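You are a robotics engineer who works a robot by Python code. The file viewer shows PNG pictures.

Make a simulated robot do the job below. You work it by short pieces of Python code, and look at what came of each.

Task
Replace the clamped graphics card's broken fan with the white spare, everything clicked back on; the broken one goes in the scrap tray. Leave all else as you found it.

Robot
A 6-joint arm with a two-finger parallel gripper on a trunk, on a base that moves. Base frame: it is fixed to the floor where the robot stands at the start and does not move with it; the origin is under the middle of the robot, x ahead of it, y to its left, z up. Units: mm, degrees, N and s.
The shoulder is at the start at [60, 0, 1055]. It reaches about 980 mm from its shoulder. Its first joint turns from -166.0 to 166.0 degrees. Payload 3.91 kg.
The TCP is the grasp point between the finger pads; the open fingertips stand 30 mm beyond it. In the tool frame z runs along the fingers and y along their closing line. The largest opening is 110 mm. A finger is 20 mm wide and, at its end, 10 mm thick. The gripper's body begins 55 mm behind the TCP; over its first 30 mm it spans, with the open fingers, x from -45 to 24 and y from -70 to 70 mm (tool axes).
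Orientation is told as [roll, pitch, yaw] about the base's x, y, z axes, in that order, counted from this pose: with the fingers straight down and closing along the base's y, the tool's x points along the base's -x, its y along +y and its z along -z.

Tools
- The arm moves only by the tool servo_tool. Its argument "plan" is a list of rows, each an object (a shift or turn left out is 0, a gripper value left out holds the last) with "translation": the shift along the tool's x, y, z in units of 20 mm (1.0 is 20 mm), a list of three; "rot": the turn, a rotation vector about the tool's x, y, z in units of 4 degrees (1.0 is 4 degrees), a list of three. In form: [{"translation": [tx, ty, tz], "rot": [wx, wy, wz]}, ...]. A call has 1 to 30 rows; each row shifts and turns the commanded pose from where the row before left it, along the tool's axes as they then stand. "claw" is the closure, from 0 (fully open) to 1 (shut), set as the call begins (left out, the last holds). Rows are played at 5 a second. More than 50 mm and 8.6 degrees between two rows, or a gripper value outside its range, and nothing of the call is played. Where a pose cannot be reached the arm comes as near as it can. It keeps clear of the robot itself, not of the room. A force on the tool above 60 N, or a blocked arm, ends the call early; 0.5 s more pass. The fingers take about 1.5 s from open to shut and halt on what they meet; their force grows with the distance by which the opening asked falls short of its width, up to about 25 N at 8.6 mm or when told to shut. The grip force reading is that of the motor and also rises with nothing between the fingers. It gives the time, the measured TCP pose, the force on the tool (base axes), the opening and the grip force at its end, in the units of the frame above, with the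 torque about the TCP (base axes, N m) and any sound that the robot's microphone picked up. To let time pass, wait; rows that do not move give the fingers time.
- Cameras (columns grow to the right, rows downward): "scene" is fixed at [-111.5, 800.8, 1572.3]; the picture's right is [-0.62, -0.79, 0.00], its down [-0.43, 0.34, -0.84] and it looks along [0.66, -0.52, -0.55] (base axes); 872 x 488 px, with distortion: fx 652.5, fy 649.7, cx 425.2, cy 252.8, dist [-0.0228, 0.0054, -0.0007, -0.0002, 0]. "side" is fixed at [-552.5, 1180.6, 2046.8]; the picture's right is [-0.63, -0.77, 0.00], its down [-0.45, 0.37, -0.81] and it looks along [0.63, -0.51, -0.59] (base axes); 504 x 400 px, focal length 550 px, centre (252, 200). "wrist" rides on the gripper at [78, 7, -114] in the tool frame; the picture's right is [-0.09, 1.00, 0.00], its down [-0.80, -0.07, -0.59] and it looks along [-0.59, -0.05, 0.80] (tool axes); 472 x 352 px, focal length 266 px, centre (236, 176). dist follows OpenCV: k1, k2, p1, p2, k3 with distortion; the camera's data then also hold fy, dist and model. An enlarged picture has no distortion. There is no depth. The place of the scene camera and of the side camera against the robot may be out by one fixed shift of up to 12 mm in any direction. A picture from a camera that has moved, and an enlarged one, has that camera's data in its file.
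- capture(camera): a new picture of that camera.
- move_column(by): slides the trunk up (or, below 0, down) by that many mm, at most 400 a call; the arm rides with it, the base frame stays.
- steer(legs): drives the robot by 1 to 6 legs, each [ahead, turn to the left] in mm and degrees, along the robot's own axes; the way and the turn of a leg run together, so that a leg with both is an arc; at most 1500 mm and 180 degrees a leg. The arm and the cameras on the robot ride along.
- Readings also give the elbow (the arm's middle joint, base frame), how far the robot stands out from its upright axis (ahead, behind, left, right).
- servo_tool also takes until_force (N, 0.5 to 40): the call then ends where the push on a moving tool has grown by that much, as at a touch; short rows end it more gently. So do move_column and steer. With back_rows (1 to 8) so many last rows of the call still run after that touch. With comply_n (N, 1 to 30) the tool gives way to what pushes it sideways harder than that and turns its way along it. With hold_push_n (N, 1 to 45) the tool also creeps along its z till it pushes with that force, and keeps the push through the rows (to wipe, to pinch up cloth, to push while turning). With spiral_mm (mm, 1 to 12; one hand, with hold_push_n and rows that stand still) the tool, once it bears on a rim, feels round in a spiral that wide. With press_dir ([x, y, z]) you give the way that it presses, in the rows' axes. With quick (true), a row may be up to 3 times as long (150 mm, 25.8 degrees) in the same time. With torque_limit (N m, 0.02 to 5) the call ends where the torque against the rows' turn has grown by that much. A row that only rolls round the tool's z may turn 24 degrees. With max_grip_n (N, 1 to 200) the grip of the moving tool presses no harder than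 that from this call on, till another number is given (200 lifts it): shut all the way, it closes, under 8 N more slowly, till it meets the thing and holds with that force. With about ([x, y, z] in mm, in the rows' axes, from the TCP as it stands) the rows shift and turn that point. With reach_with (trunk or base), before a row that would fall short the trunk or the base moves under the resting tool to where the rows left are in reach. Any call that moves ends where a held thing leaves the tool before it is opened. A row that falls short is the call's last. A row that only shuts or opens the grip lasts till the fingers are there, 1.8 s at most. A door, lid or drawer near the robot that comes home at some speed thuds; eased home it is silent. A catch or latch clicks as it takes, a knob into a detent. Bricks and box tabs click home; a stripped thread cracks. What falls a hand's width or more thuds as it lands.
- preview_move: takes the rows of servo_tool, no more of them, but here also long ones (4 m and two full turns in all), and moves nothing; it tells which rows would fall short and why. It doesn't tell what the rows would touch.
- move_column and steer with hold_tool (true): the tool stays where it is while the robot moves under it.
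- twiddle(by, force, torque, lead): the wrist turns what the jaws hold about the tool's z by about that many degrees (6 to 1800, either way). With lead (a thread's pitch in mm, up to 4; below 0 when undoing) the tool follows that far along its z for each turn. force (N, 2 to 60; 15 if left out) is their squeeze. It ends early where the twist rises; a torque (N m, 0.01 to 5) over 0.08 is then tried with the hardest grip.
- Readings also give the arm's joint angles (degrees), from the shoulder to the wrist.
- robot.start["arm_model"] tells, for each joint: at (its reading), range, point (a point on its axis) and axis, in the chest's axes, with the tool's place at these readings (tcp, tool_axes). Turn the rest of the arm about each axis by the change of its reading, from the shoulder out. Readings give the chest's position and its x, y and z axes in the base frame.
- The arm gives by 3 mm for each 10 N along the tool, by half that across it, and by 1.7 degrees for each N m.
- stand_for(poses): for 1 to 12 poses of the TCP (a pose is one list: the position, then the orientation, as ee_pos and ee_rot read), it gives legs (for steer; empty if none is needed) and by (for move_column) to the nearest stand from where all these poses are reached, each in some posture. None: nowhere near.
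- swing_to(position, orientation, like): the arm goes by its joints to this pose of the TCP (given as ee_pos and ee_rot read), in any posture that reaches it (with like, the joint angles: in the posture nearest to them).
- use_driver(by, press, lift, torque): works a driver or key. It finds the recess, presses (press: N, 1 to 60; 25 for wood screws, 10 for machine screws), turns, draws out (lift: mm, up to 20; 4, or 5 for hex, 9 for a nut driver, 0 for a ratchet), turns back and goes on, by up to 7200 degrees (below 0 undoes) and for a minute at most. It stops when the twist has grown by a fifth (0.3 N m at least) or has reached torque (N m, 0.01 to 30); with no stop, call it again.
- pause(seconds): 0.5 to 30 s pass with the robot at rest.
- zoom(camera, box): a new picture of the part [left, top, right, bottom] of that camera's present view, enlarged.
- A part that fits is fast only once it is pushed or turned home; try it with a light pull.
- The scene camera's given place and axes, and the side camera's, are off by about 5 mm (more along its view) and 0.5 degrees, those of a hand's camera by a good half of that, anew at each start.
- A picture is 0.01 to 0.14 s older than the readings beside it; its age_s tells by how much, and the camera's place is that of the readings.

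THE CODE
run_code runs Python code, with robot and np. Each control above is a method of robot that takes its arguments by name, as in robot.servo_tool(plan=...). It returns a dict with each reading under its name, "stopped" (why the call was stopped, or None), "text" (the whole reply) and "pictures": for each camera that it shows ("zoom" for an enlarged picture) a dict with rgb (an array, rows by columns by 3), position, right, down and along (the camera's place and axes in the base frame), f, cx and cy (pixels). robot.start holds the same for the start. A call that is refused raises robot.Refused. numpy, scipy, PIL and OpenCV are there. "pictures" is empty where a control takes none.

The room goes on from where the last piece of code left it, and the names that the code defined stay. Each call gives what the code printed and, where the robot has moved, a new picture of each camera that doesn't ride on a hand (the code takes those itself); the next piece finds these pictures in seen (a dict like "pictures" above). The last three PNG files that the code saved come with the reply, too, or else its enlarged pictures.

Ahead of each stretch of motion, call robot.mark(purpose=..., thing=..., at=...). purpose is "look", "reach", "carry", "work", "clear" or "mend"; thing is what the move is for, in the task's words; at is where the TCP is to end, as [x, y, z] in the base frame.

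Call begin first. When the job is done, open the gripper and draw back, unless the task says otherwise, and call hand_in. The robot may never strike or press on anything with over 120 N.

Request:
begin()

```text
The code runs in /workdir/runs/start0.
clock: 0.0
ee_pos: [412.1, 92.2, 1196.4]
ee_rot: [0.0, 0.0, 0.0]
force: [-0.6, -0.1, -0.1]
ft_torque: [0.0, 0.01, 0.0]
grip_width: 109.9
grip_force: 0.1
joint angles: [-14.7, -6.1, 0.0, 110.3, 0.0, 75.8, 14.7]
elbow: [57.7, -3.7, 1458.6]
trunk travel left (down, up): [-480.0, 130.0]
robot x, y, heading: [-0.8, -2.9, -0.1]
stands out: [459.0, 260.0, 276.0, 263.0]
chest position: [0.3, -0.9, 1054.7]
chest axes: [[1.0, 0.0, 0.0], [0.0, 1.0, 0.0], [0.0, 0.0, 1.0]]
at 0 s; pictures: scene, side
```

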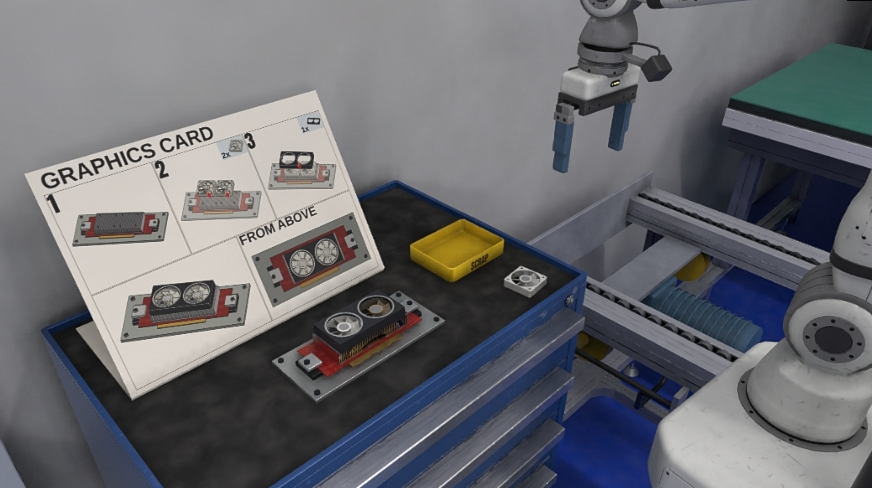

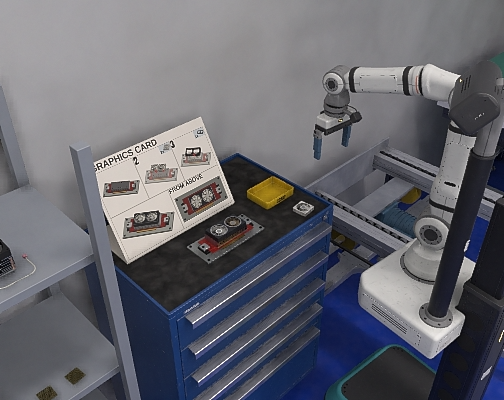

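```python
from PIL import Image
print(robot.start.keys())
print(robot.start['arm_model'])
print({k:v for k,v in robot.start['pictures']['scene'].items() if k!='rgb'})
def sv(p,name):
    Image.fromarray(p['rgb'].astype(np.uint8)).save(name)
Z={}
def zm(name,cam,box):
    r=robot.zoom(camera=cam,box=box); p=r['pictures']['zoom']; Z[name]=p; sv(p,name+'.png'); print(name,p['rgb'].shape,{k:v for k,v in p.items() if k!='rgb'}); return p
zm('card','scene',[265,275,455,410]);
zm('sheet1','scene',[150,100,350,240]);
zm('sheet2','scene',[100,200,390,360]);
```

```text
dict_keys(['stopped', 'text', 'clock', 'ee_pos', 'ee_rot', 'force', 'ft_torque', 'grip_width', 'grip_force', 'joint angles', 'elbow', 'trunk travel left (down, up)', 'robot x, y, heading', 'stands out', 'chest position', 'chest axes', 'pictures', 'arm_model'])
{'at': [-14.69, -6.08, 0.0, 110.32, 0.0, 75.75, 14.69], 'range': [[-164.0, 164.0], [-84.0, 118.0], [0.0, 0.0], [2.0, 147.0], [-164.0, 164.0], [-115.0, 115.0], [-172.0, 172.0]], 'point': [[60.0, 0.0, -159.8], [60.0, 0.0, 0.2], [47.7, -3.3, 119.5], [55.3, -1.3, 401.9], [175.3, 30.2, 409.4], [411.2, 92.0, 347.5], [411.2, 92.0, 277.5]], 'axis': [[0.0, 0.0, -1.0], [-0.2536, 0.9673, 0.0], [0.0, 0.0, 0.0], [-0.2536, 0.9673, 0.0], [0.9376, 0.2458, -0.246], [-0.2536, 0.9673, 0.0], [0.0001, 0.0, -1.0]], 'slides': [False, False, False, False, False, False, False], 'tcp': [411.3, 92.0, 142.5], 'tool_axes': [[-1.0, 0.0, -0.0001], [0.0, 1.0, 0.0], [0.0001, 0.0, -1.0]]}
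{'position': array([-111.5,  800.8, 1572.3]), 'right': array([-0.6153, -0.7883,  0.    ]), 'down': array([-0.4299,  0.3356, -0.8382]), 'along': array([ 0.6607, -0.5158, -0.5453]), 'f': 652.5, 'cx': 425.2, 'cy': 252.8, 'fy': 649.7, 'dist': array([-0.0228,  0.0054, -0.0007, -0.0002,  0.    ]), 'model': 'radial', 'age_s': 0.1}
card (487, 872, 3) {'position': array([-111.5,  800.8, 1572.3]), 'right': array([-0.6153, -0.7883,  0.    ]), 'down': array([-0.4299,  0.3356, -0.8382]), 'along': array([ 0.6607, -0.5158, -0.5453]), 'f': 2336.4, 'cx': 670.0, 'cy': -79.8, 'age_s': 0.1}
sheet1 (487, 872, 3) {'position': array([-111.5,  800.8, 1572.3]), 'right': array([-0.6153, -0.7883,  0.    ]), 'down': array([-0.4299,  0.3356, -0.8382]), 'along': array([ 0.6607, -0.5158, -0.5453]), 'f': 2251.3, 'cx': 1042.7, 'cy': 531.4, 'age_s': 0.1}
sheet2 (487, 872, 3) {'position': array([-111.5,  800.8, 1572.3]), 'right': array([-0.6153, -0.7883,  0.    ]), 'down': array([-0.4299,  0.3356, -0.8382]), 'along': array([ 0.6607, -0.5158, -0.5453]), 'f': 1949.0, 'cx': 977.0, 'cy': 161.0, 'age_s': 0.1}
at 0 s; pictures: card.png, sheet1.png, sheet2.png
```

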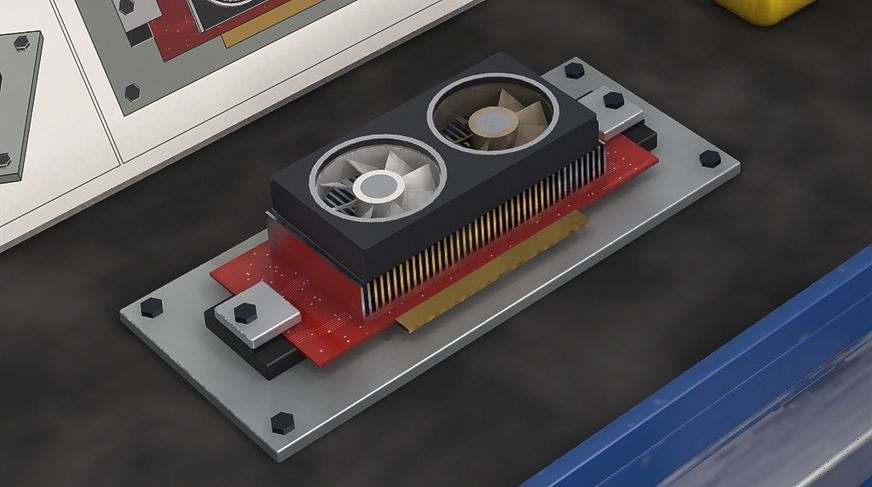

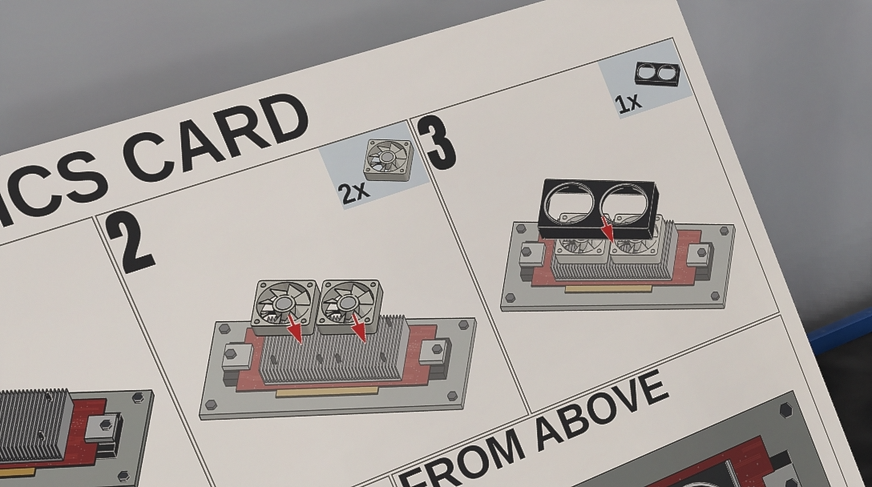

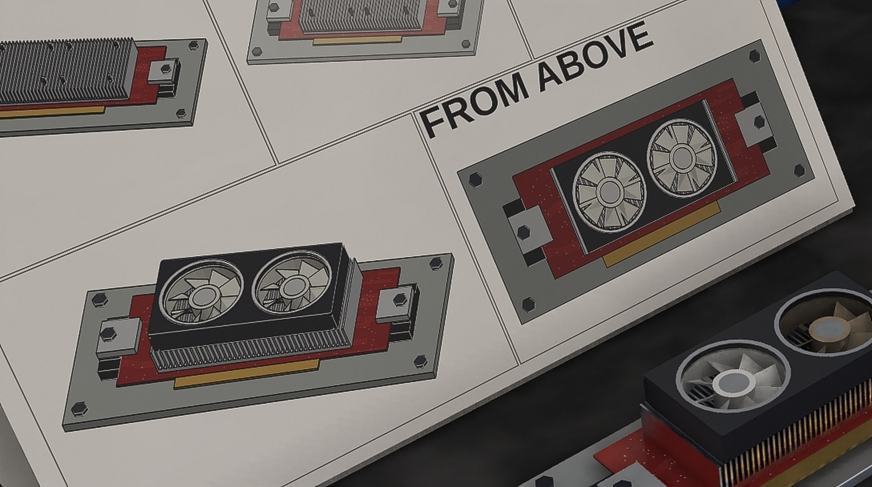

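```python
zm('spare','scene',[490,250,570,310]);
zm('step1','scene',[65,190,180,260]);
zm('step2','scene',[170,165,280,230]);
```

```text
spare (487, 872, 3) {'position': array([-111.5,  800.8, 1572.3]), 'right': array([-0.6153, -0.7883,  0.    ]), 'down': array([-0.4299,  0.3356, -0.8382]), 'along': array([ 0.6607, -0.5158, -0.5453]), 'f': 5270.7, 'cx': -411.6, 'cy': 22.4, 'age_s': 0.1}
step1 (487, 872, 3) {'position': array([-111.5,  800.8, 1572.3]), 'right': array([-0.6153, -0.7883,  0.    ]), 'down': array([-0.4299,  0.3356, -0.8382]), 'along': array([ 0.6607, -0.5158, -0.5453]), 'f': 4491.8, 'cx': 2530.0, 'cy': 436.1, 'age_s': 0.1}
step2 (487, 872, 3) {'position': array([-111.5,  800.8, 1572.3]), 'right': array([-0.6153, -0.7883,  0.    ]), 'down': array([-0.4299,  0.3356, -0.8382]), 'along': array([ 0.6607, -0.5158, -0.5453]), 'f': 4850.1, 'cx': 1927.9, 'cy': 657.2, 'age_s': 0.1}
at 0 s; pictures: spare.png, step1.png, step2.png
```

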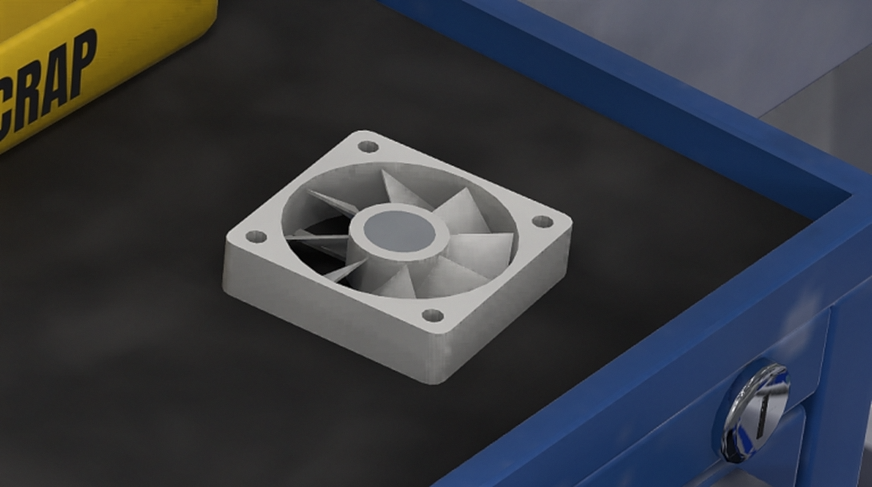

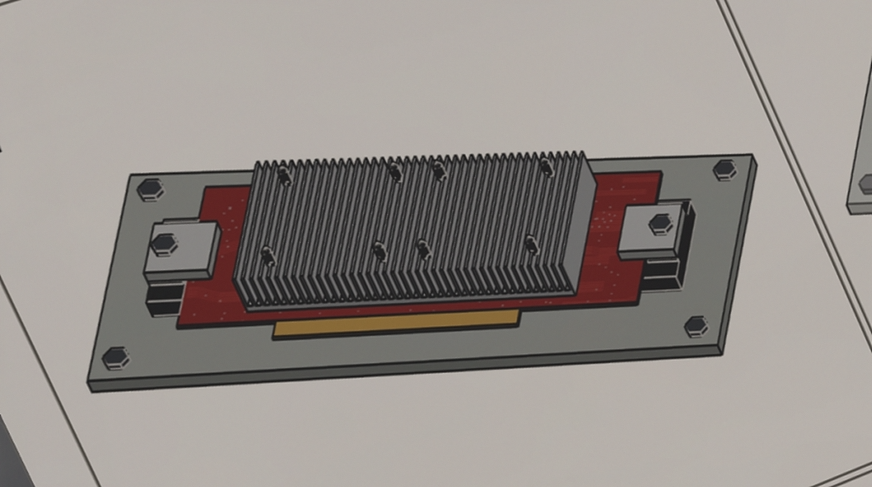

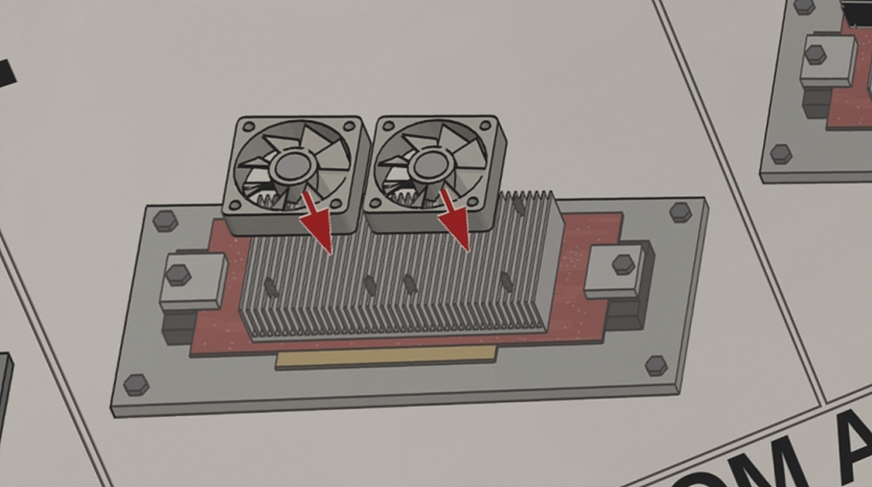

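```python
zm('step3','scene',[255,105,345,195]);
zm('card2','scene',[300,290,420,370]);
zm('sidecard','side',[170,160,340,280]);
```

```text
step3 (487, 872, 3) {'position': array([-111.5,  800.8, 1572.3]), 'right': array([-0.6153, -0.7883,  0.    ]), 'down': array([-0.4299,  0.3356, -0.8382]), 'along': array([ 0.6607, -0.5158, -0.5453]), 'f': 3505.6, 'cx': 1109.7, 'cy': 799.0, 'age_s': 0.1}
card2 (487, 872, 3) {'position': array([-111.5,  800.8, 1572.3]), 'right': array([-0.6153, -0.7883,  0.    ]), 'down': array([-0.4299,  0.3356, -0.8382]), 'along': array([ 0.6607, -0.5158, -0.5453]), 'f': 3946.1, 'cx': 830.9, 'cy': -226.1, 'age_s': 0.1}
sidecard (400, 504, 3) {'position': array([-552.5, 1180.6, 2046.8]), 'right': array([-0.6349, -0.7726,  0.    ]), 'down': array([-0.4527,  0.372 , -0.8103]), 'along': array([ 0.6261, -0.5145, -0.586 ]), 'f': 1629.1, 'cx': 243.1, 'cy': 140.7, 'age_s': 0.069}
at 0 s; pictures: step3.png, card2.png, sidecard.png
```

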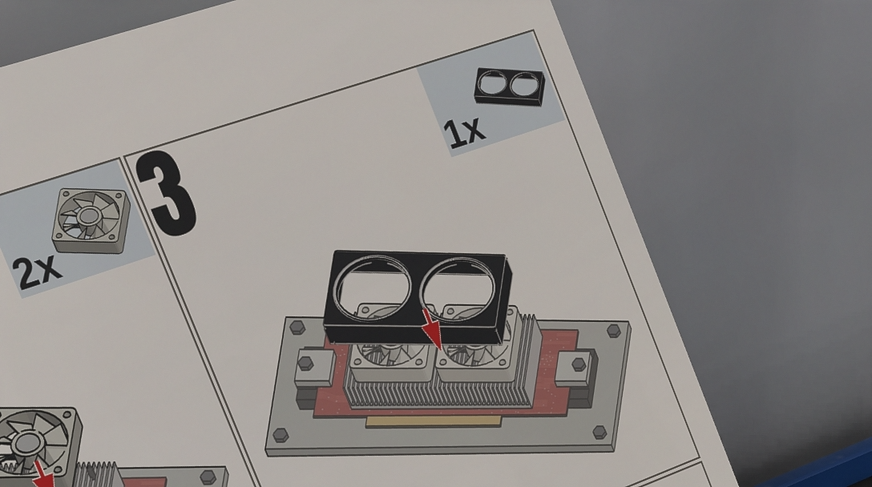

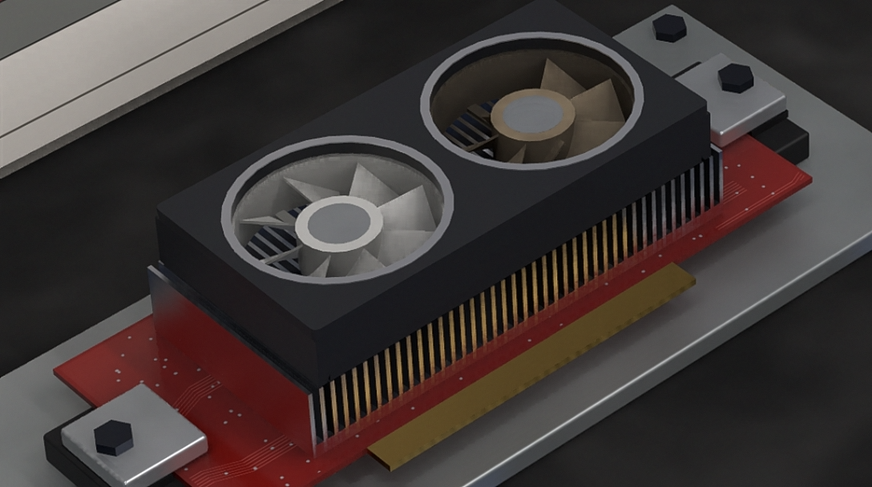

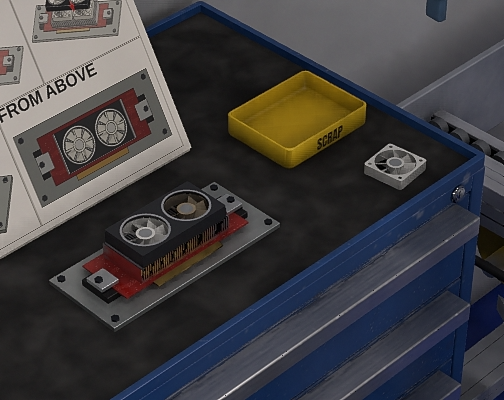

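```python
def cap(name,cam='wrist',scale=2):
    r=robot.capture(camera=cam); p=r['pictures'][cam]; Z[name]=p
    im=Image.fromarray(p['rgb'].astype(np.uint8)); im.resize((im.width*scale,im.height*scale),Image.LANCZOS).save(name+'.png')
    print(name,{k:v for k,v in p.items() if k!='rgb'}); return r
r=cap('w0')
print(r['text'])
def ray(p,u,v):
    d=np.array(p['along'])+np.array(p['right'])*(u-p['cx'])/p['f']+np.array(p['down'])*(v-p['cy'])/p.get('fy',p['f'])
    return np.array(p['position'],float),d/np.linalg.norm(d)
def onz(p,u,v,z):
    o,d=ray(p,u,v); return o+d*(z-o[2])/d[2]
def tri(obs):
    A=np.zeros((3,3));b=np.zeros(3)
    rs=[ray(*o) for o in obs]
    for o,d in rs:
        M=np.eye(3)-np.outer(d,d);A+=M;b+=M@o
    x=np.linalg.solve(A,b)
    return x,[float(np.linalg.norm(np.cross(x-o,d))) for o,d in rs]
def proj(p,X):
    d=np.array(X,float)-np.array(p['position']); z=d@np.array(p['along'])
    return np.stack([p['cx']+p['f']*(d@np.array(p['right']))/z,p['cy']+p.get('fy',p['f'])*(d@np.array(p['down']))/z],-1)
np.set_printoptions(precision=2,suppress=True)
print(tri([(Z['card'],379,186),(Z['sidecard'],144,233)]))
print(tri([(Z['card'],493,121),(Z['sidecard'],187,208)]))
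print(tri([(Z['spare'],398,231),(Z['sidecard'],395,162)]))
```

```text
w0 {'position': array([ 333.7,   98.2, 1309.8]), 'right': array([8.91e-02, 9.96e-01, 3.00e-04]), 'down': array([ 0.8003, -0.0718,  0.5953]), 'along': array([ 0.593 , -0.0528, -0.8035]), 'f': 266.0, 'cx': 236.0, 'cy': 176.0, 'age_s': 0.096}
taken
(array([ 373.14,  533.68, 1126.35]), [3.9240100877199375, 3.9240100877200783])
(array([ 328.58,  519.52, 1173.16]), [5.147089140191406, 5.147089140191173])
(array([659.47, -75.4 , 759.04]), [0.7941322547350204, 0.79413225473491])
at 0 s; pictures: w0.png
```

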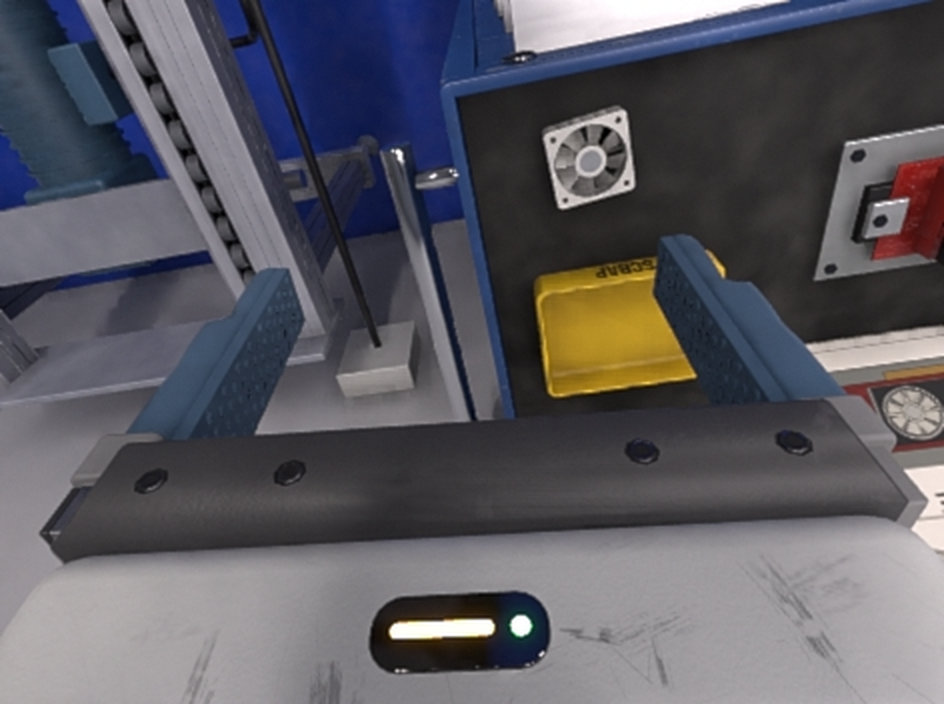

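```python
zm('w0spare','wrist',[255,45,335,110]);
zm('w0card','wrist',[380,55,472,150]);
zm('tray','scene',[395,205,565,305]);
```

```text
w0spare (352, 472, 3) {'position': array([ 333.7,   98.2, 1309.8]), 'right': array([0.09, 1.  , 0.  ]), 'down': array([ 0.8 , -0.07,  0.6 ]), 'along': array([ 0.59, -0.05, -0.8 ]), 'f': 1440.5, 'cx': -83.5, 'cy': 709.4, 'age_s': 0.096}
w0card (352, 472, 3) {'position': array([ 333.7,   98.2, 1309.8]), 'right': array([0.09, 1.  , 0.  ]), 'down': array([ 0.8 , -0.07,  0.6 ]), 'along': array([ 0.59, -0.05, -0.8 ]), 'f': 985.6, 'cx': -402.4, 'cy': 448.3, 'age_s': 0.096}
tray (487, 872, 3) {'position': array([-111.5,  800.8, 1572.3]), 'right': array([-0.62, -0.79,  0.  ]), 'down': array([-0.43,  0.34, -0.84]), 'along': array([ 0.66, -0.52, -0.55]), 'f': 3161.6, 'cx': 170.0, 'cy': 232.5, 'age_s': 0.1}
at 0 s; pictures: w0spare.png, w0card.png, tray.png
```

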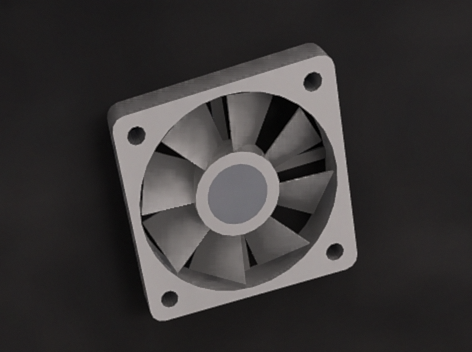

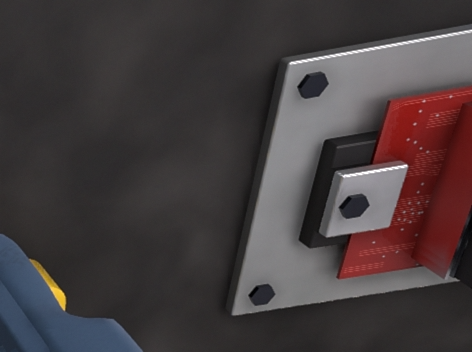

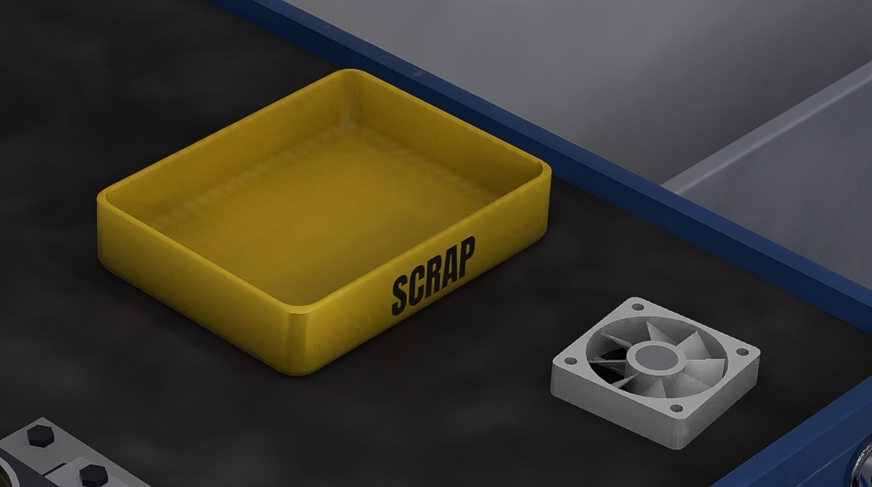

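```python
S=Z['spare'];W=Z['w0spare']
H=[]
for a,b in [((368,146),(169,299)),((542,221),(136,135)),((433,315),(313,81)),((256,236),(335,251)),((398,231),(237,193.5))]:
    x,e=tri([(S,*a),(W,*b)]);H.append(x);print(x,e)
H=np.array(H)
for i in range(4):
    d=H[(i+1)%4]-H[i];print(np.linalg.norm(d),np.degrees(np.arctan2(d[1],d[0])))
C=Z['card'];W=Z['w0card']
for a,b in [((709,157),(314,86)),((574,68),(262,295)),((614,99),(355,207)),((659,160),(389,101)),((740,166),(289,63))]:
    print(tri([(C,*a),(W,*b)]))
```

```text
[466.94 148.44 982.05] [5.127843149245713, 5.12784314924562]
[428.2  140.45 982.88] [4.537192843759493, 4.537192843759343]
[420.53 178.35 981.86] [4.361448089105649, 4.3614480891057426]
[459.22 186.58 981.15] [5.080271951841645, 5.0802719518416035]
[443.82 163.45 981.25] [4.940972657975602, 4.940972657975632]
39.56448678211641 -168.33837136773093
38.68117708026513 101.43967475078752
39.5597925788627 12.007443798529291
38.91666539045301 -78.55462066887434
(array([458.28, 331.06, 973.69]), [5.14283157558927, 5.142831575589132])
(array([539.36, 339.29, 973.04]), [6.292368268310759, 6.292368268310828])
(array([497.28, 349.84, 987.84]), [5.383438603377108, 5.383438603376898])
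(array([463.13, 353.17, 980.03]), [4.970983718339409, 4.970983718339691])
(array([450.26, 321.96, 970.31]), [4.430550549234647, 4.430550549234611])
at 0 s; pictures: none, as the robot has not moved
```

```python
import cv2
from scipy.spatial.transform import Rotation as Rot
from scipy.optimize import least_squares
def rect(p,z,x0,x1,y0,y1,s,name=None,grid=50):
    # picture: up = +x, left = +y
    xs=np.arange(x1,x0,-1/s);ys=np.arange(y1,y0,-1/s)
    Y,X=np.meshgrid(ys,xs);P=np.stack([X,Y,np.full_like(X,z)],-1)
    uv=proj(p,P).astype(np.float32)
    im=cv2.remap(p['rgb'].astype(np.uint8),uv[...,0],uv[...,1],cv2.INTER_CUBIC)
    if grid:
        for x in np.arange(np.ceil(x0/grid)*grid,x1,grid):
            v=int(round((x1-x)*s));cv2.line(im,(0,v),(im.shape[1],v),(0,160,0),1);cv2.putText(im,str(int(x)),(2,v-2),0,0.4,(0,255,0))
        for y in np.arange(np.ceil(y0/grid)*grid,y1,grid):
            u=int(round((y1-y)*s));cv2.line(im,(u,0),(u,im.shape[0]),(0,160,0),1);cv2.putText(im,str(int(y)),(u+2,12),0,0.4,(0,255,0))
    if name: Image.fromarray(im).save(name)
    return im
p=zm('table','scene',[30,150,600,488])
rect(p,965,340,760,80,760,1.5,'map.png');
C=Z['card2']
for z in (1005,1010,1015):
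    pts=[onz(C,*uv,z) for uv in [(157,208),(316,332),(708,103),(548,-3)]]
    print(z,np.array(pts),np.linalg.norm(pts[0]-pts[1]),np.linalg.norm(pts[2]-pts[1]))
C=Z['card']
pts=np.array([onz(C,*uv,970) for uv in [(120,313),(279,457),(740,164),(577,57)]]);print(pts)
d=pts[1]-pts[2];print(np.degrees(np.arctan2(d[1],d[0])),pts.mean(0))
for z in (1000,1005,1010,1015,1020):
    a=onz(Z['card2'],337.5,209.5,z);b=onz(Z['card2'],532,101,z);print(z,a,b,(a+b)/2)
```

```text
table (487, 872, 3) {'position': array([-111.5,  800.8, 1572.3]), 'right': array([-0.62, -0.79,  0.  ]), 'down': array([-0.43,  0.34, -0.84]), 'along': array([ 0.66, -0.52, -0.55]), 'f': 927.5, 'cx': 594.8, 'cy': 147.5, 'age_s': 0.1}
1005 [[ 527.86  494.45 1005.  ]
 [ 469.76  488.48 1005.  ]
 [ 482.36  373.61 1005.  ]
 [ 539.86  379.35 1005.  ]] 58.4049875335609 115.55333451946757
1010 [[ 522.23  497.15 1010.  ]
 [ 464.64  491.23 1010.  ]
 [ 477.13  377.38 1010.  ]
 [ 534.11  383.06 1010.  ]] 57.8902247313966 114.53488454133017
1015 [[ 516.59  499.85 1015.  ]
 [ 459.52  493.98 1015.  ]
 [ 471.89  381.14 1015.  ]
 [ 528.37  386.78 1015.  ]] 57.3754619292324 113.51643456319285
[[532.1  560.48 970.  ]
 [431.23 550.4  970.  ]
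 [457.14 320.69 970.  ]
 [557.32 329.83 970.  ]]
96.43656414737595 [494.45 440.35 970.  ]
1000 [ 507.77  459.67 1000.  ] [ 513.76  402.12 1000.  ] [ 510.77  430.9  1000.  ]
1005 [ 502.36  462.65 1005.  ] [ 508.3  405.6 1005. ] [ 505.33  434.13 1005.  ]
1010 [ 496.95  465.63 1010.  ] [ 502.83  409.09 1010.  ] [ 499.89  437.36 1010.  ]
1015 [ 491.54  468.61 1015.  ] [ 497.37  412.57 1015.  ] [ 494.46  440.59 1015.  ]
1020 [ 486.13  471.59 1020.  ] [ 491.91  416.05 1020.  ] [ 489.02  443.82 1020.  ]
at 0 s; pictures: table.png, map.png
```

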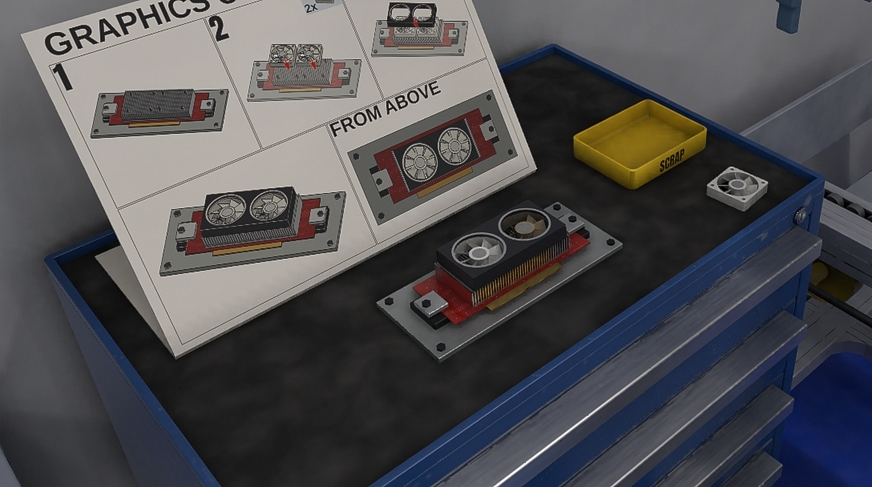

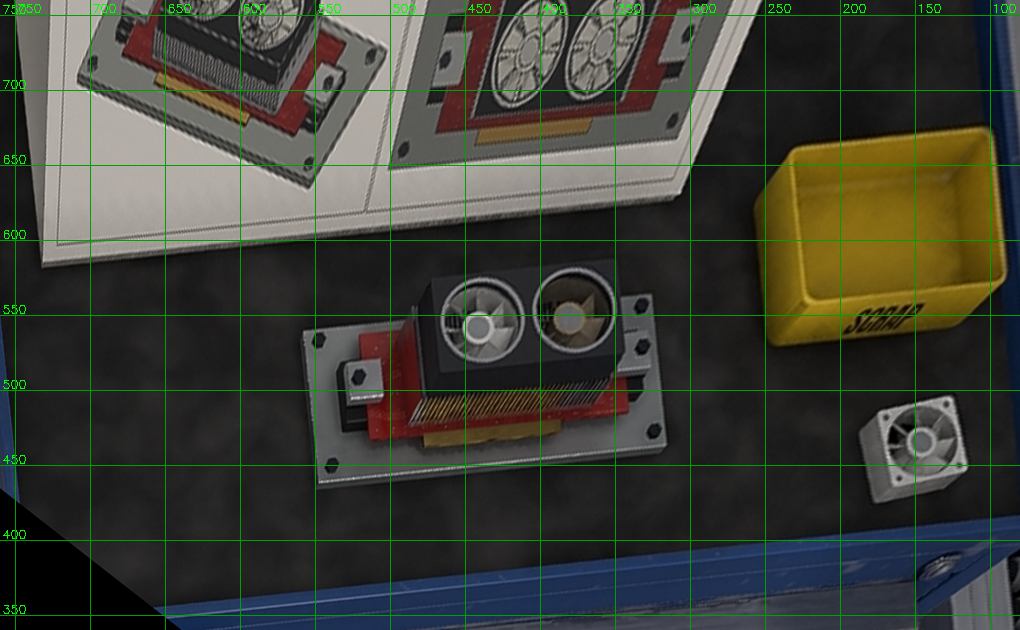

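```python
R0=np.diag([-1.,1,-1])
def RM(rpy): return Rot.from_euler('xyz',rpy,degrees=True).as_matrix()@R0
def RPY(R): return Rot.from_matrix(R@R0.T).as_euler('xyz',degrees=True)
last=dict(robot.start)
LOG=[]
def rows_from(poses,p,R):
    rows=[]
    for q,Q in poses:
        rows.append({'translation':[float(v) for v in R.T@(q-p)/20],'rot':[float(v) for v in Rot.from_matrix(R.T@Q).as_rotvec(degrees=True)/4]})
        p,R=q,Q
    return rows
def path(p,R,pts,rpy,step=40,rstep=7.5,blend=30,n=None,rspan=(0,1)):
    P=[np.array(p,float)]+[np.array(q,float) for q in pts]
    dense=[P[0]]
    for i in range(1,len(P)-1):
        a,b,c=P[i-1],P[i],P[i+1]
        la,lc=np.linalg.norm(a-b),np.linalg.norm(c-b)
        A=b+(a-b)/la*min(blend,la/2);Cc=b+(c-b)/lc*min(blend,lc/2)
        for t in np.linspace(0,1,12): dense.append((1-t)**2*A+2*t*(1-t)*b+t*t*Cc)
    dense.append(P[-1]);dense=np.array(dense)
    s=np.r_[0,np.cumsum(np.linalg.norm(np.diff(dense,axis=0),axis=1))]
    rv=Rot.from_matrix(R.T@RM(rpy)).as_rotvec(degrees=True) if rpy is not None else np.zeros(3)
    if n is None: n=int(min(30,max(3,np.ceil(1.35*s[-1]/step),np.ceil(1.35*np.linalg.norm(rv)/rstep/(rspan[1]-rspan[0])))))
    t=(np.arange(n)+.5)/n;v=np.minimum(1,np.minimum(t,1-t)/.25);f=np.cumsum(v)/v.sum()
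    out=[]
    for k in f:
        q=np.array([np.interp(k*s[-1],s,dense[:,j]) for j in range(3)])
        kr=np.clip((k-rspan[0])/(rspan[1]-rspan[0]),0,1)
        out.append((q,R@Rot.from_rotvec(rv*kr,degrees=True).as_matrix()))
    return rows_from(out,P[0],R)
def cur(): return np.array(last['ee_pos'],float),RM(last['ee_rot'])
def servo(rows,**k):
    global last
    r=robot.servo_tool(plan=rows,**k);last=r;LOG.append(r);print(r['text']);return r
def go(pts,rpy,step=40,blend=30,n=None,rspan=(0,1),**k):
    p,R=cur();return servo(path(p,R,pts,rpy,step=step,blend=blend,n=n,rspan=rspan),**k)
p,R=cur()
tg=[(np.array(q,float),RM([0,0,y])) for q,y in [((494,440,1110),96),((494,440,1032),96),((494,440,1075),96),((430,625,1075),96),((430,625,998),96),((497,412,1030),96),((585,180,1075),96),((585,180,1000),96),((444,163,998),102)]]
print(robot.preview_move(plan=rows_from(tg,p,R))['text'])
```

```text
every row is in reach
at 0 s; pictures: scene, side
```

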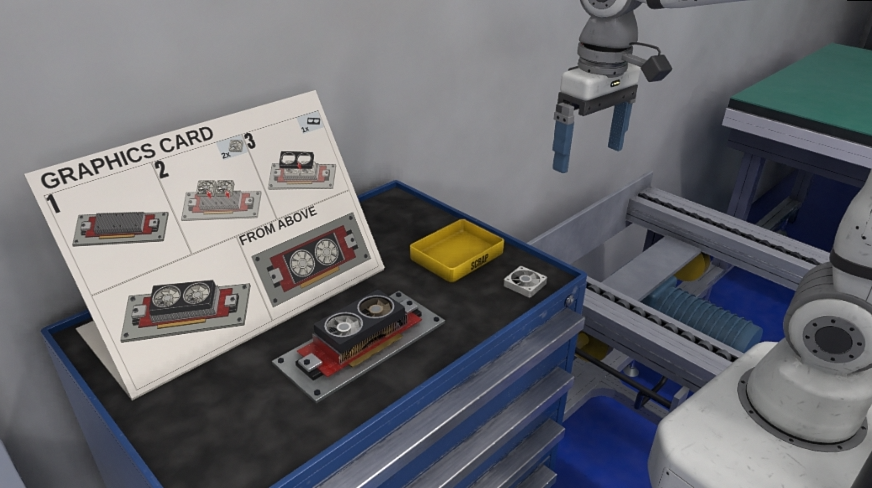

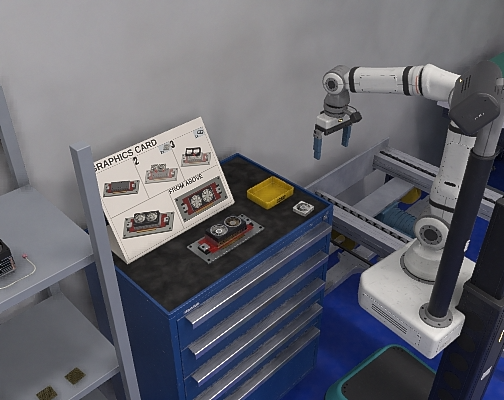

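```python
zm('grip0','scene',[535,70,665,185]);
robot.mark(purpose='reach',thing='graphics card shroud',at=[494,440,1090])
r=go([(494,440,1090)],[0,0,96],claw=0.25)
cap('w1');
zm('grip1','scene',[280,200,460,380]);
```

```text
grip0 (487, 872, 3) {'position': array([-111.5,  800.8, 1572.3]), 'right': array([-0.62, -0.79,  0.  ]), 'down': array([-0.43,  0.34, -0.84]), 'along': array([ 0.66, -0.52, -0.55]), 'f': 2736.8, 'cx': -299.8, 'cy': 773.2, 'age_s': 0.1}
clock: 4.2
ee_pos: [492.2, 440.8, 1090.4]
ee_rot: [-0.1, 0.2, 96.0]
force: [0.0, -0.4, -0.4]
ft_torque: [0.02, 0.0, 0.01]
grip_width: 83.0
grip_force: 0.1
joint angles: [-45.5, 33.6, 0.0, 73.4, -0.2, 73.1, -50.4]
elbow: [234.1, 181.4, 1365.1]
joints allow a turn about the tool's z of: [220.0, -120.0]
trunk travel left (down, up): [-480.0, 130.0]
robot x, y, heading: [-0.8, -2.9, -0.1]
stands out: [551.0, 260.0, 496.0, 263.0]
chest position: [0.4, -0.9, 1054.7]
chest axes: [[1.0, 0.0, -0.0001], [0.0, 1.0, 0.0], [0.0001, 0.0, 1.0]]
w1 {'position': array([ 493.5,  360.9, 1202.2]), 'right': array([-1.  , -0.02, -0.  ]), 'down': array([-0.01,  0.81,  0.59]), 'along': array([-0.01,  0.59, -0.81]), 'f': 266.0, 'cx': 236.0, 'cy': 176.0, 'age_s': 0.074}
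grip1 (487, 872, 3) {'position': array([-111.5,  800.8, 1572.3]), 'right': array([-0.62, -0.79,  0.  ]), 'down': array([-0.43,  0.34, -0.84]), 'along': array([ 0.66, -0.52, -0.55]), 'f': 1755.3, 'cx': 584.8, 'cy': 142.6, 'age_s': 0.078}
at 4 s; pictures: scene, side, grip0.png, w1.png, grip1.png
```

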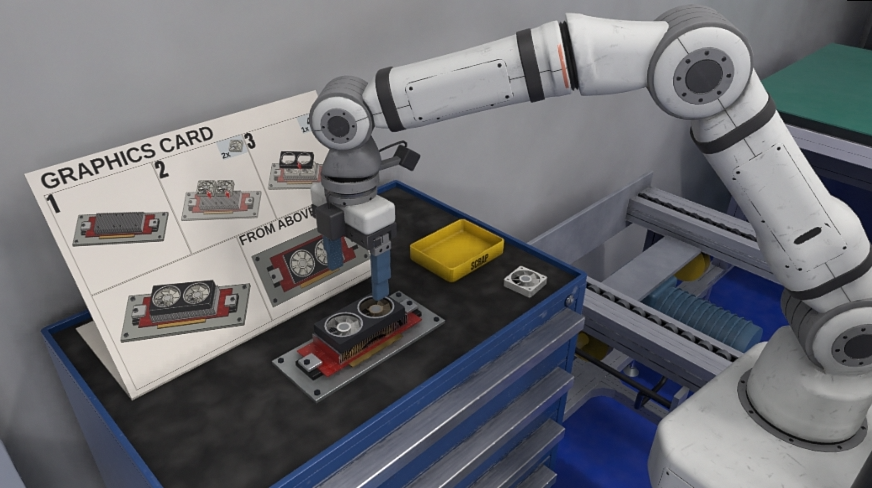

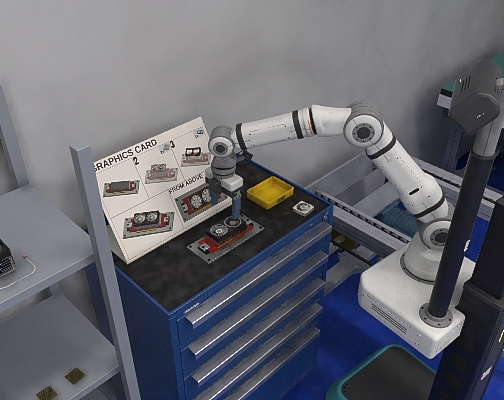

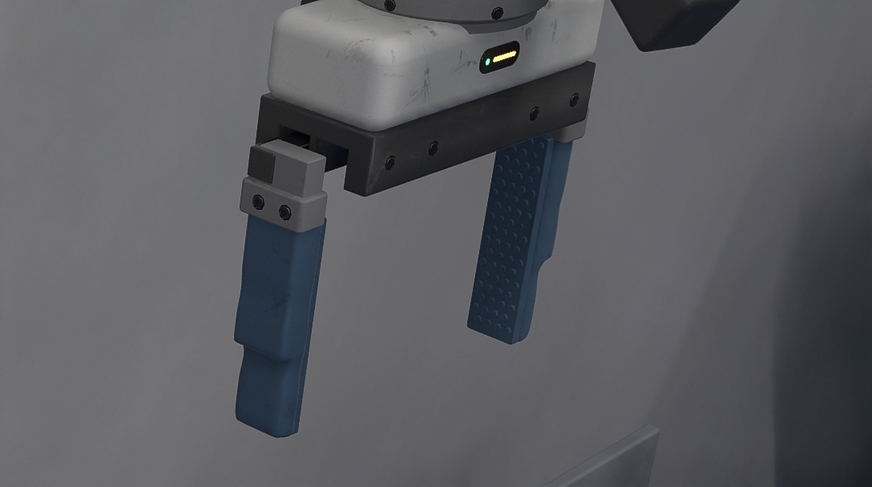

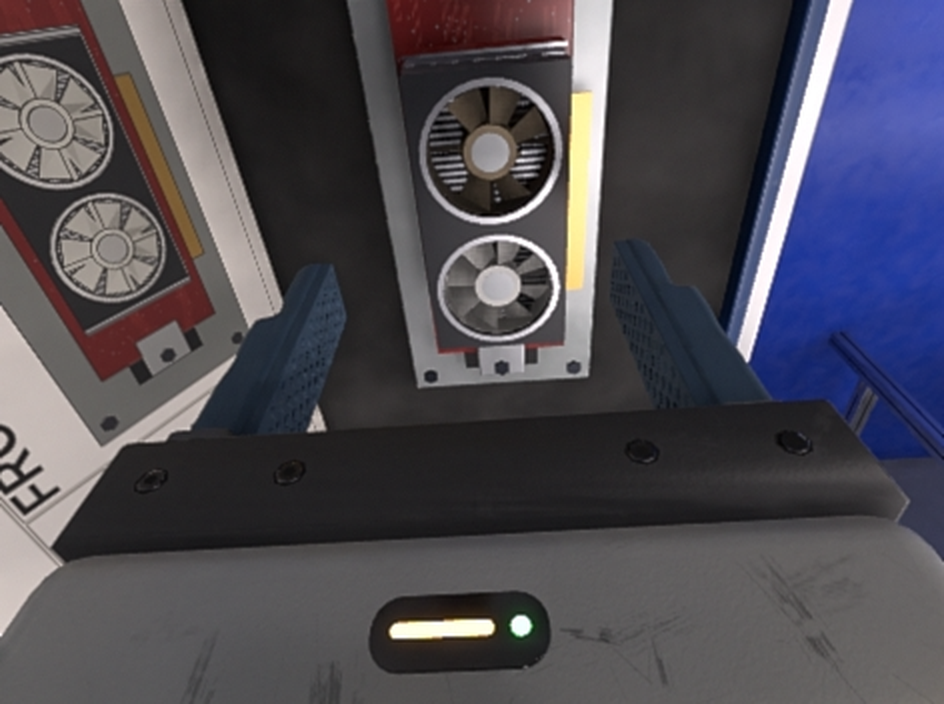

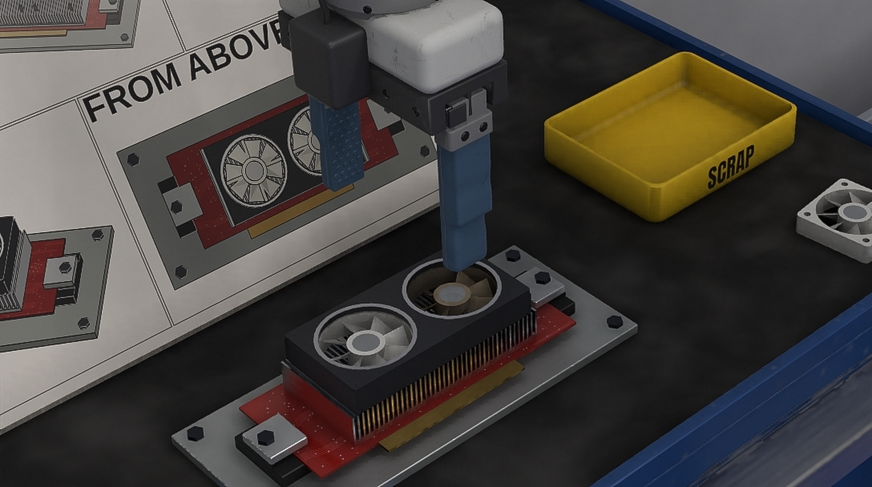

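```python
zm('w1s','wrist',[170,10,330,200]);
zm('w1a','wrist',[195,15,295,120]);
zm('w1b','wrist',[195,110,305,200]);
zm('w1fl','wrist',[130,120,200,175]);
zm('w1fr','wrist',[285,110,355,165]);
def mosaic(names,out,cols=2,scale=1):
    ims=[cv2.resize(Z[n]['rgb'].astype(np.uint8),None,fx=scale,fy=scale,interpolation=cv2.INTER_CUBIC) for n in names]
    while len(ims)%cols: ims.append(np.zeros_like(ims[0]))
    Image.fromarray(np.vstack([np.hstack(ims[i:i+cols]) for i in range(0,len(ims),cols)])).save(out)
mosaic(['w1a','w1b'],'m1.png',scale=1.5)
def overlay(name,pts,scale=2,gain=1.0):
    p=Z[name];im=cv2.resize(np.clip(p['rgb']*gain,0,255).astype(np.uint8),None,fx=scale,fy=scale,interpolation=cv2.INTER_CUBIC)
    for X in pts:
        u,v=proj(p,X)*scale;cv2.circle(im,(int(round(u)),int(round(v))),2,(255,0,0),-1)
    return im
def tips(r):
    p=np.array(r['ee_pos']);R=RM(r['ee_rot']);w=r['grip_width']/2
    return [p+R@np.array([x,s*(w+t),30]) for s in(-1,1) for x in(-10,10) for t in (0,10)]
T=tips(last)
Image.fromarray(np.hstack([overlay('w1fl',T,1.5,1.6),overlay('w1fr',T,1.5,1.6)])).save('m2.png')
zm('grip1z','scene',[310,235,420,305]);
Image.fromarray(np.vstack([overlay('grip0',tips(robot.start),1,1.3),overlay('grip1z',T,1,1.3)])).save('m3.png')
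```

```text
w1s (352, 472, 3) {'position': array([ 493.5,  360.9, 1202.2]), 'right': array([-1.  , -0.02, -0.  ]), 'down': array([-0.01,  0.81,  0.59]), 'along': array([-0.01,  0.59, -0.81]), 'f': 492.8, 'cx': 210.1, 'cy': 307.5, 'age_s': 0.074}
w1a (352, 472, 3) {'position': array([ 493.5,  360.9, 1202.2]), 'right': array([-1.  , -0.02, -0.  ]), 'down': array([-0.01,  0.81,  0.59]), 'along': array([-0.01,  0.59, -0.81]), 'f': 891.7, 'cx': 205.8, 'cy': 539.7, 'age_s': 0.074}
w1b (352, 472, 3) {'position': array([ 493.5,  360.9, 1202.2]), 'right': array([-1.  , -0.02, -0.  ]), 'down': array([-0.01,  0.81,  0.59]), 'along': array([-0.01,  0.59, -0.81]), 'f': 1040.4, 'cx': 181.2, 'cy': 258.1, 'age_s': 0.074}
w1fl (352, 472, 3) {'position': array([ 493.5,  360.9, 1202.2]), 'right': array([-1.  , -0.02, -0.  ]), 'down': array([-0.01,  0.81,  0.59]), 'along': array([-0.01,  0.59, -0.81]), 'f': 1702.4, 'cx': 690.4, 'cy': 358.4, 'age_s': 0.074}
w1fr (352, 472, 3) {'position': array([ 493.5,  360.9, 1202.2]), 'right': array([-1.  , -0.02, -0.  ]), 'down': array([-0.01,  0.81,  0.59]), 'along': array([-0.01,  0.59, -0.81]), 'f': 1702.4, 'cx': -301.6, 'cy': 422.4, 'age_s': 0.074}
grip1z (487, 872, 3) {'position': array([-111.5,  800.8, 1572.3]), 'right': array([-0.62, -0.79,  0.  ]), 'down': array([-0.43,  0.34, -0.84]), 'along': array([ 0.66, -0.52, -0.55]), 'f': 4518.7, 'cx': 853.4, 'cy': 123.8, 'age_s': 0.078}
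at 4 s; pictures: m2.png, grip1z.png, m3.png
```

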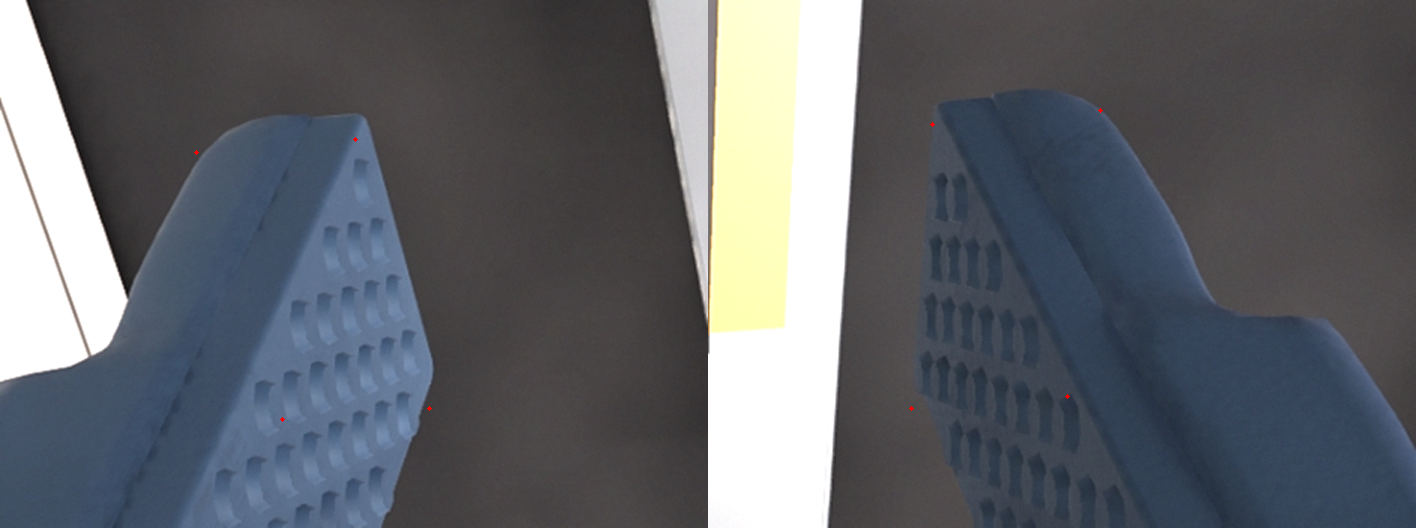

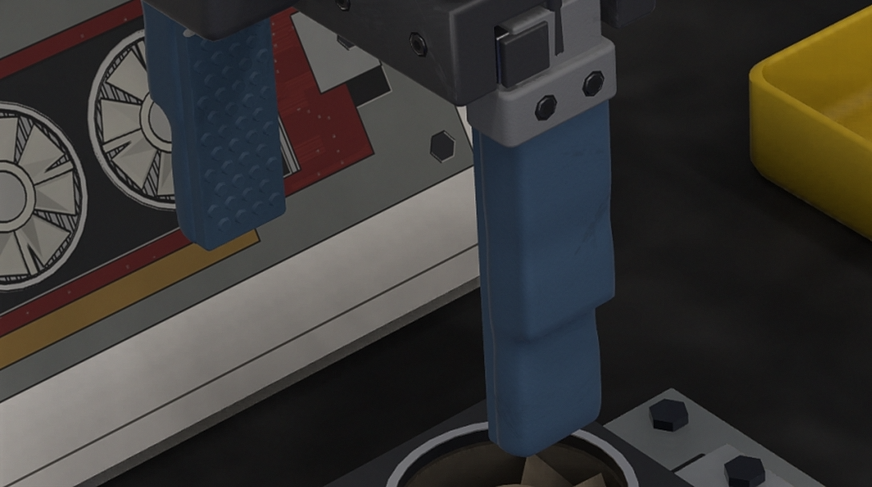

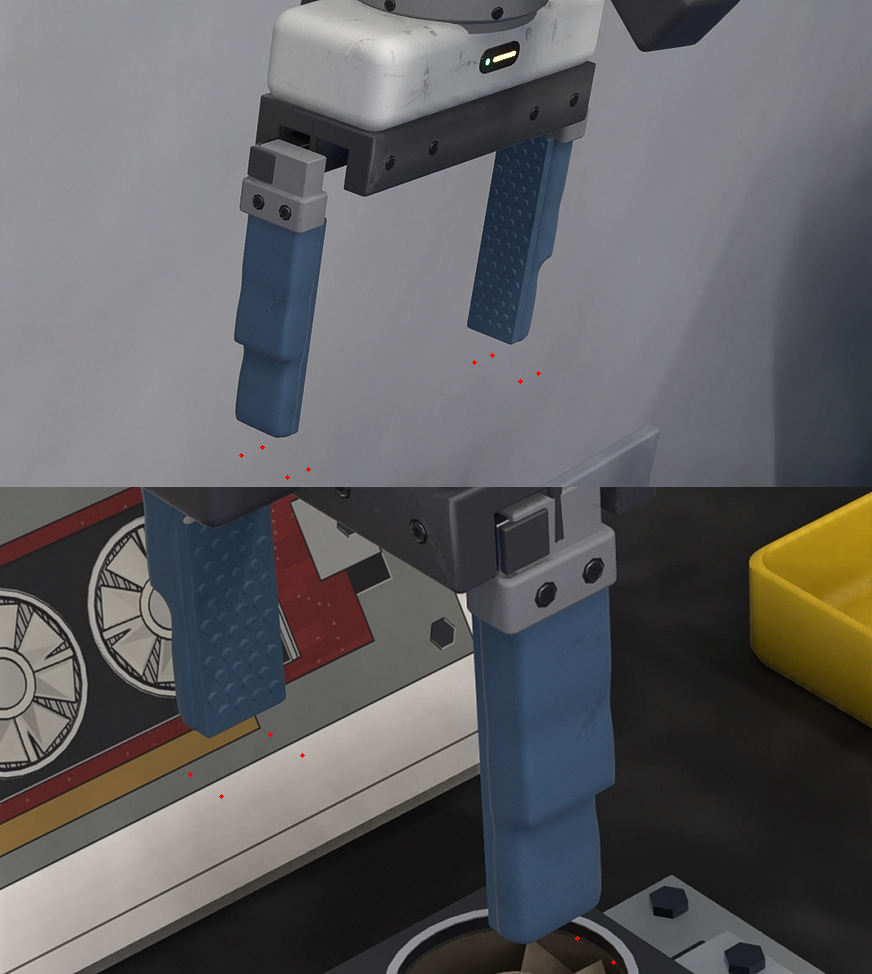

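```python
mosaic(['w1a'],'m1.png',cols=1,scale=2)
mosaic(['w1b'],'m2.png',cols=1,scale=2)
Image.fromarray(cv2.resize(np.clip(Z['card2']['rgb']*1.6,0,255).astype(np.uint8),None,fx=1.5,fy=1.5,interpolation=cv2.INTER_CUBIC)).save('m3.png')
```

```text
at 4 s; pictures: m1.png, m2.png, m3.png
```

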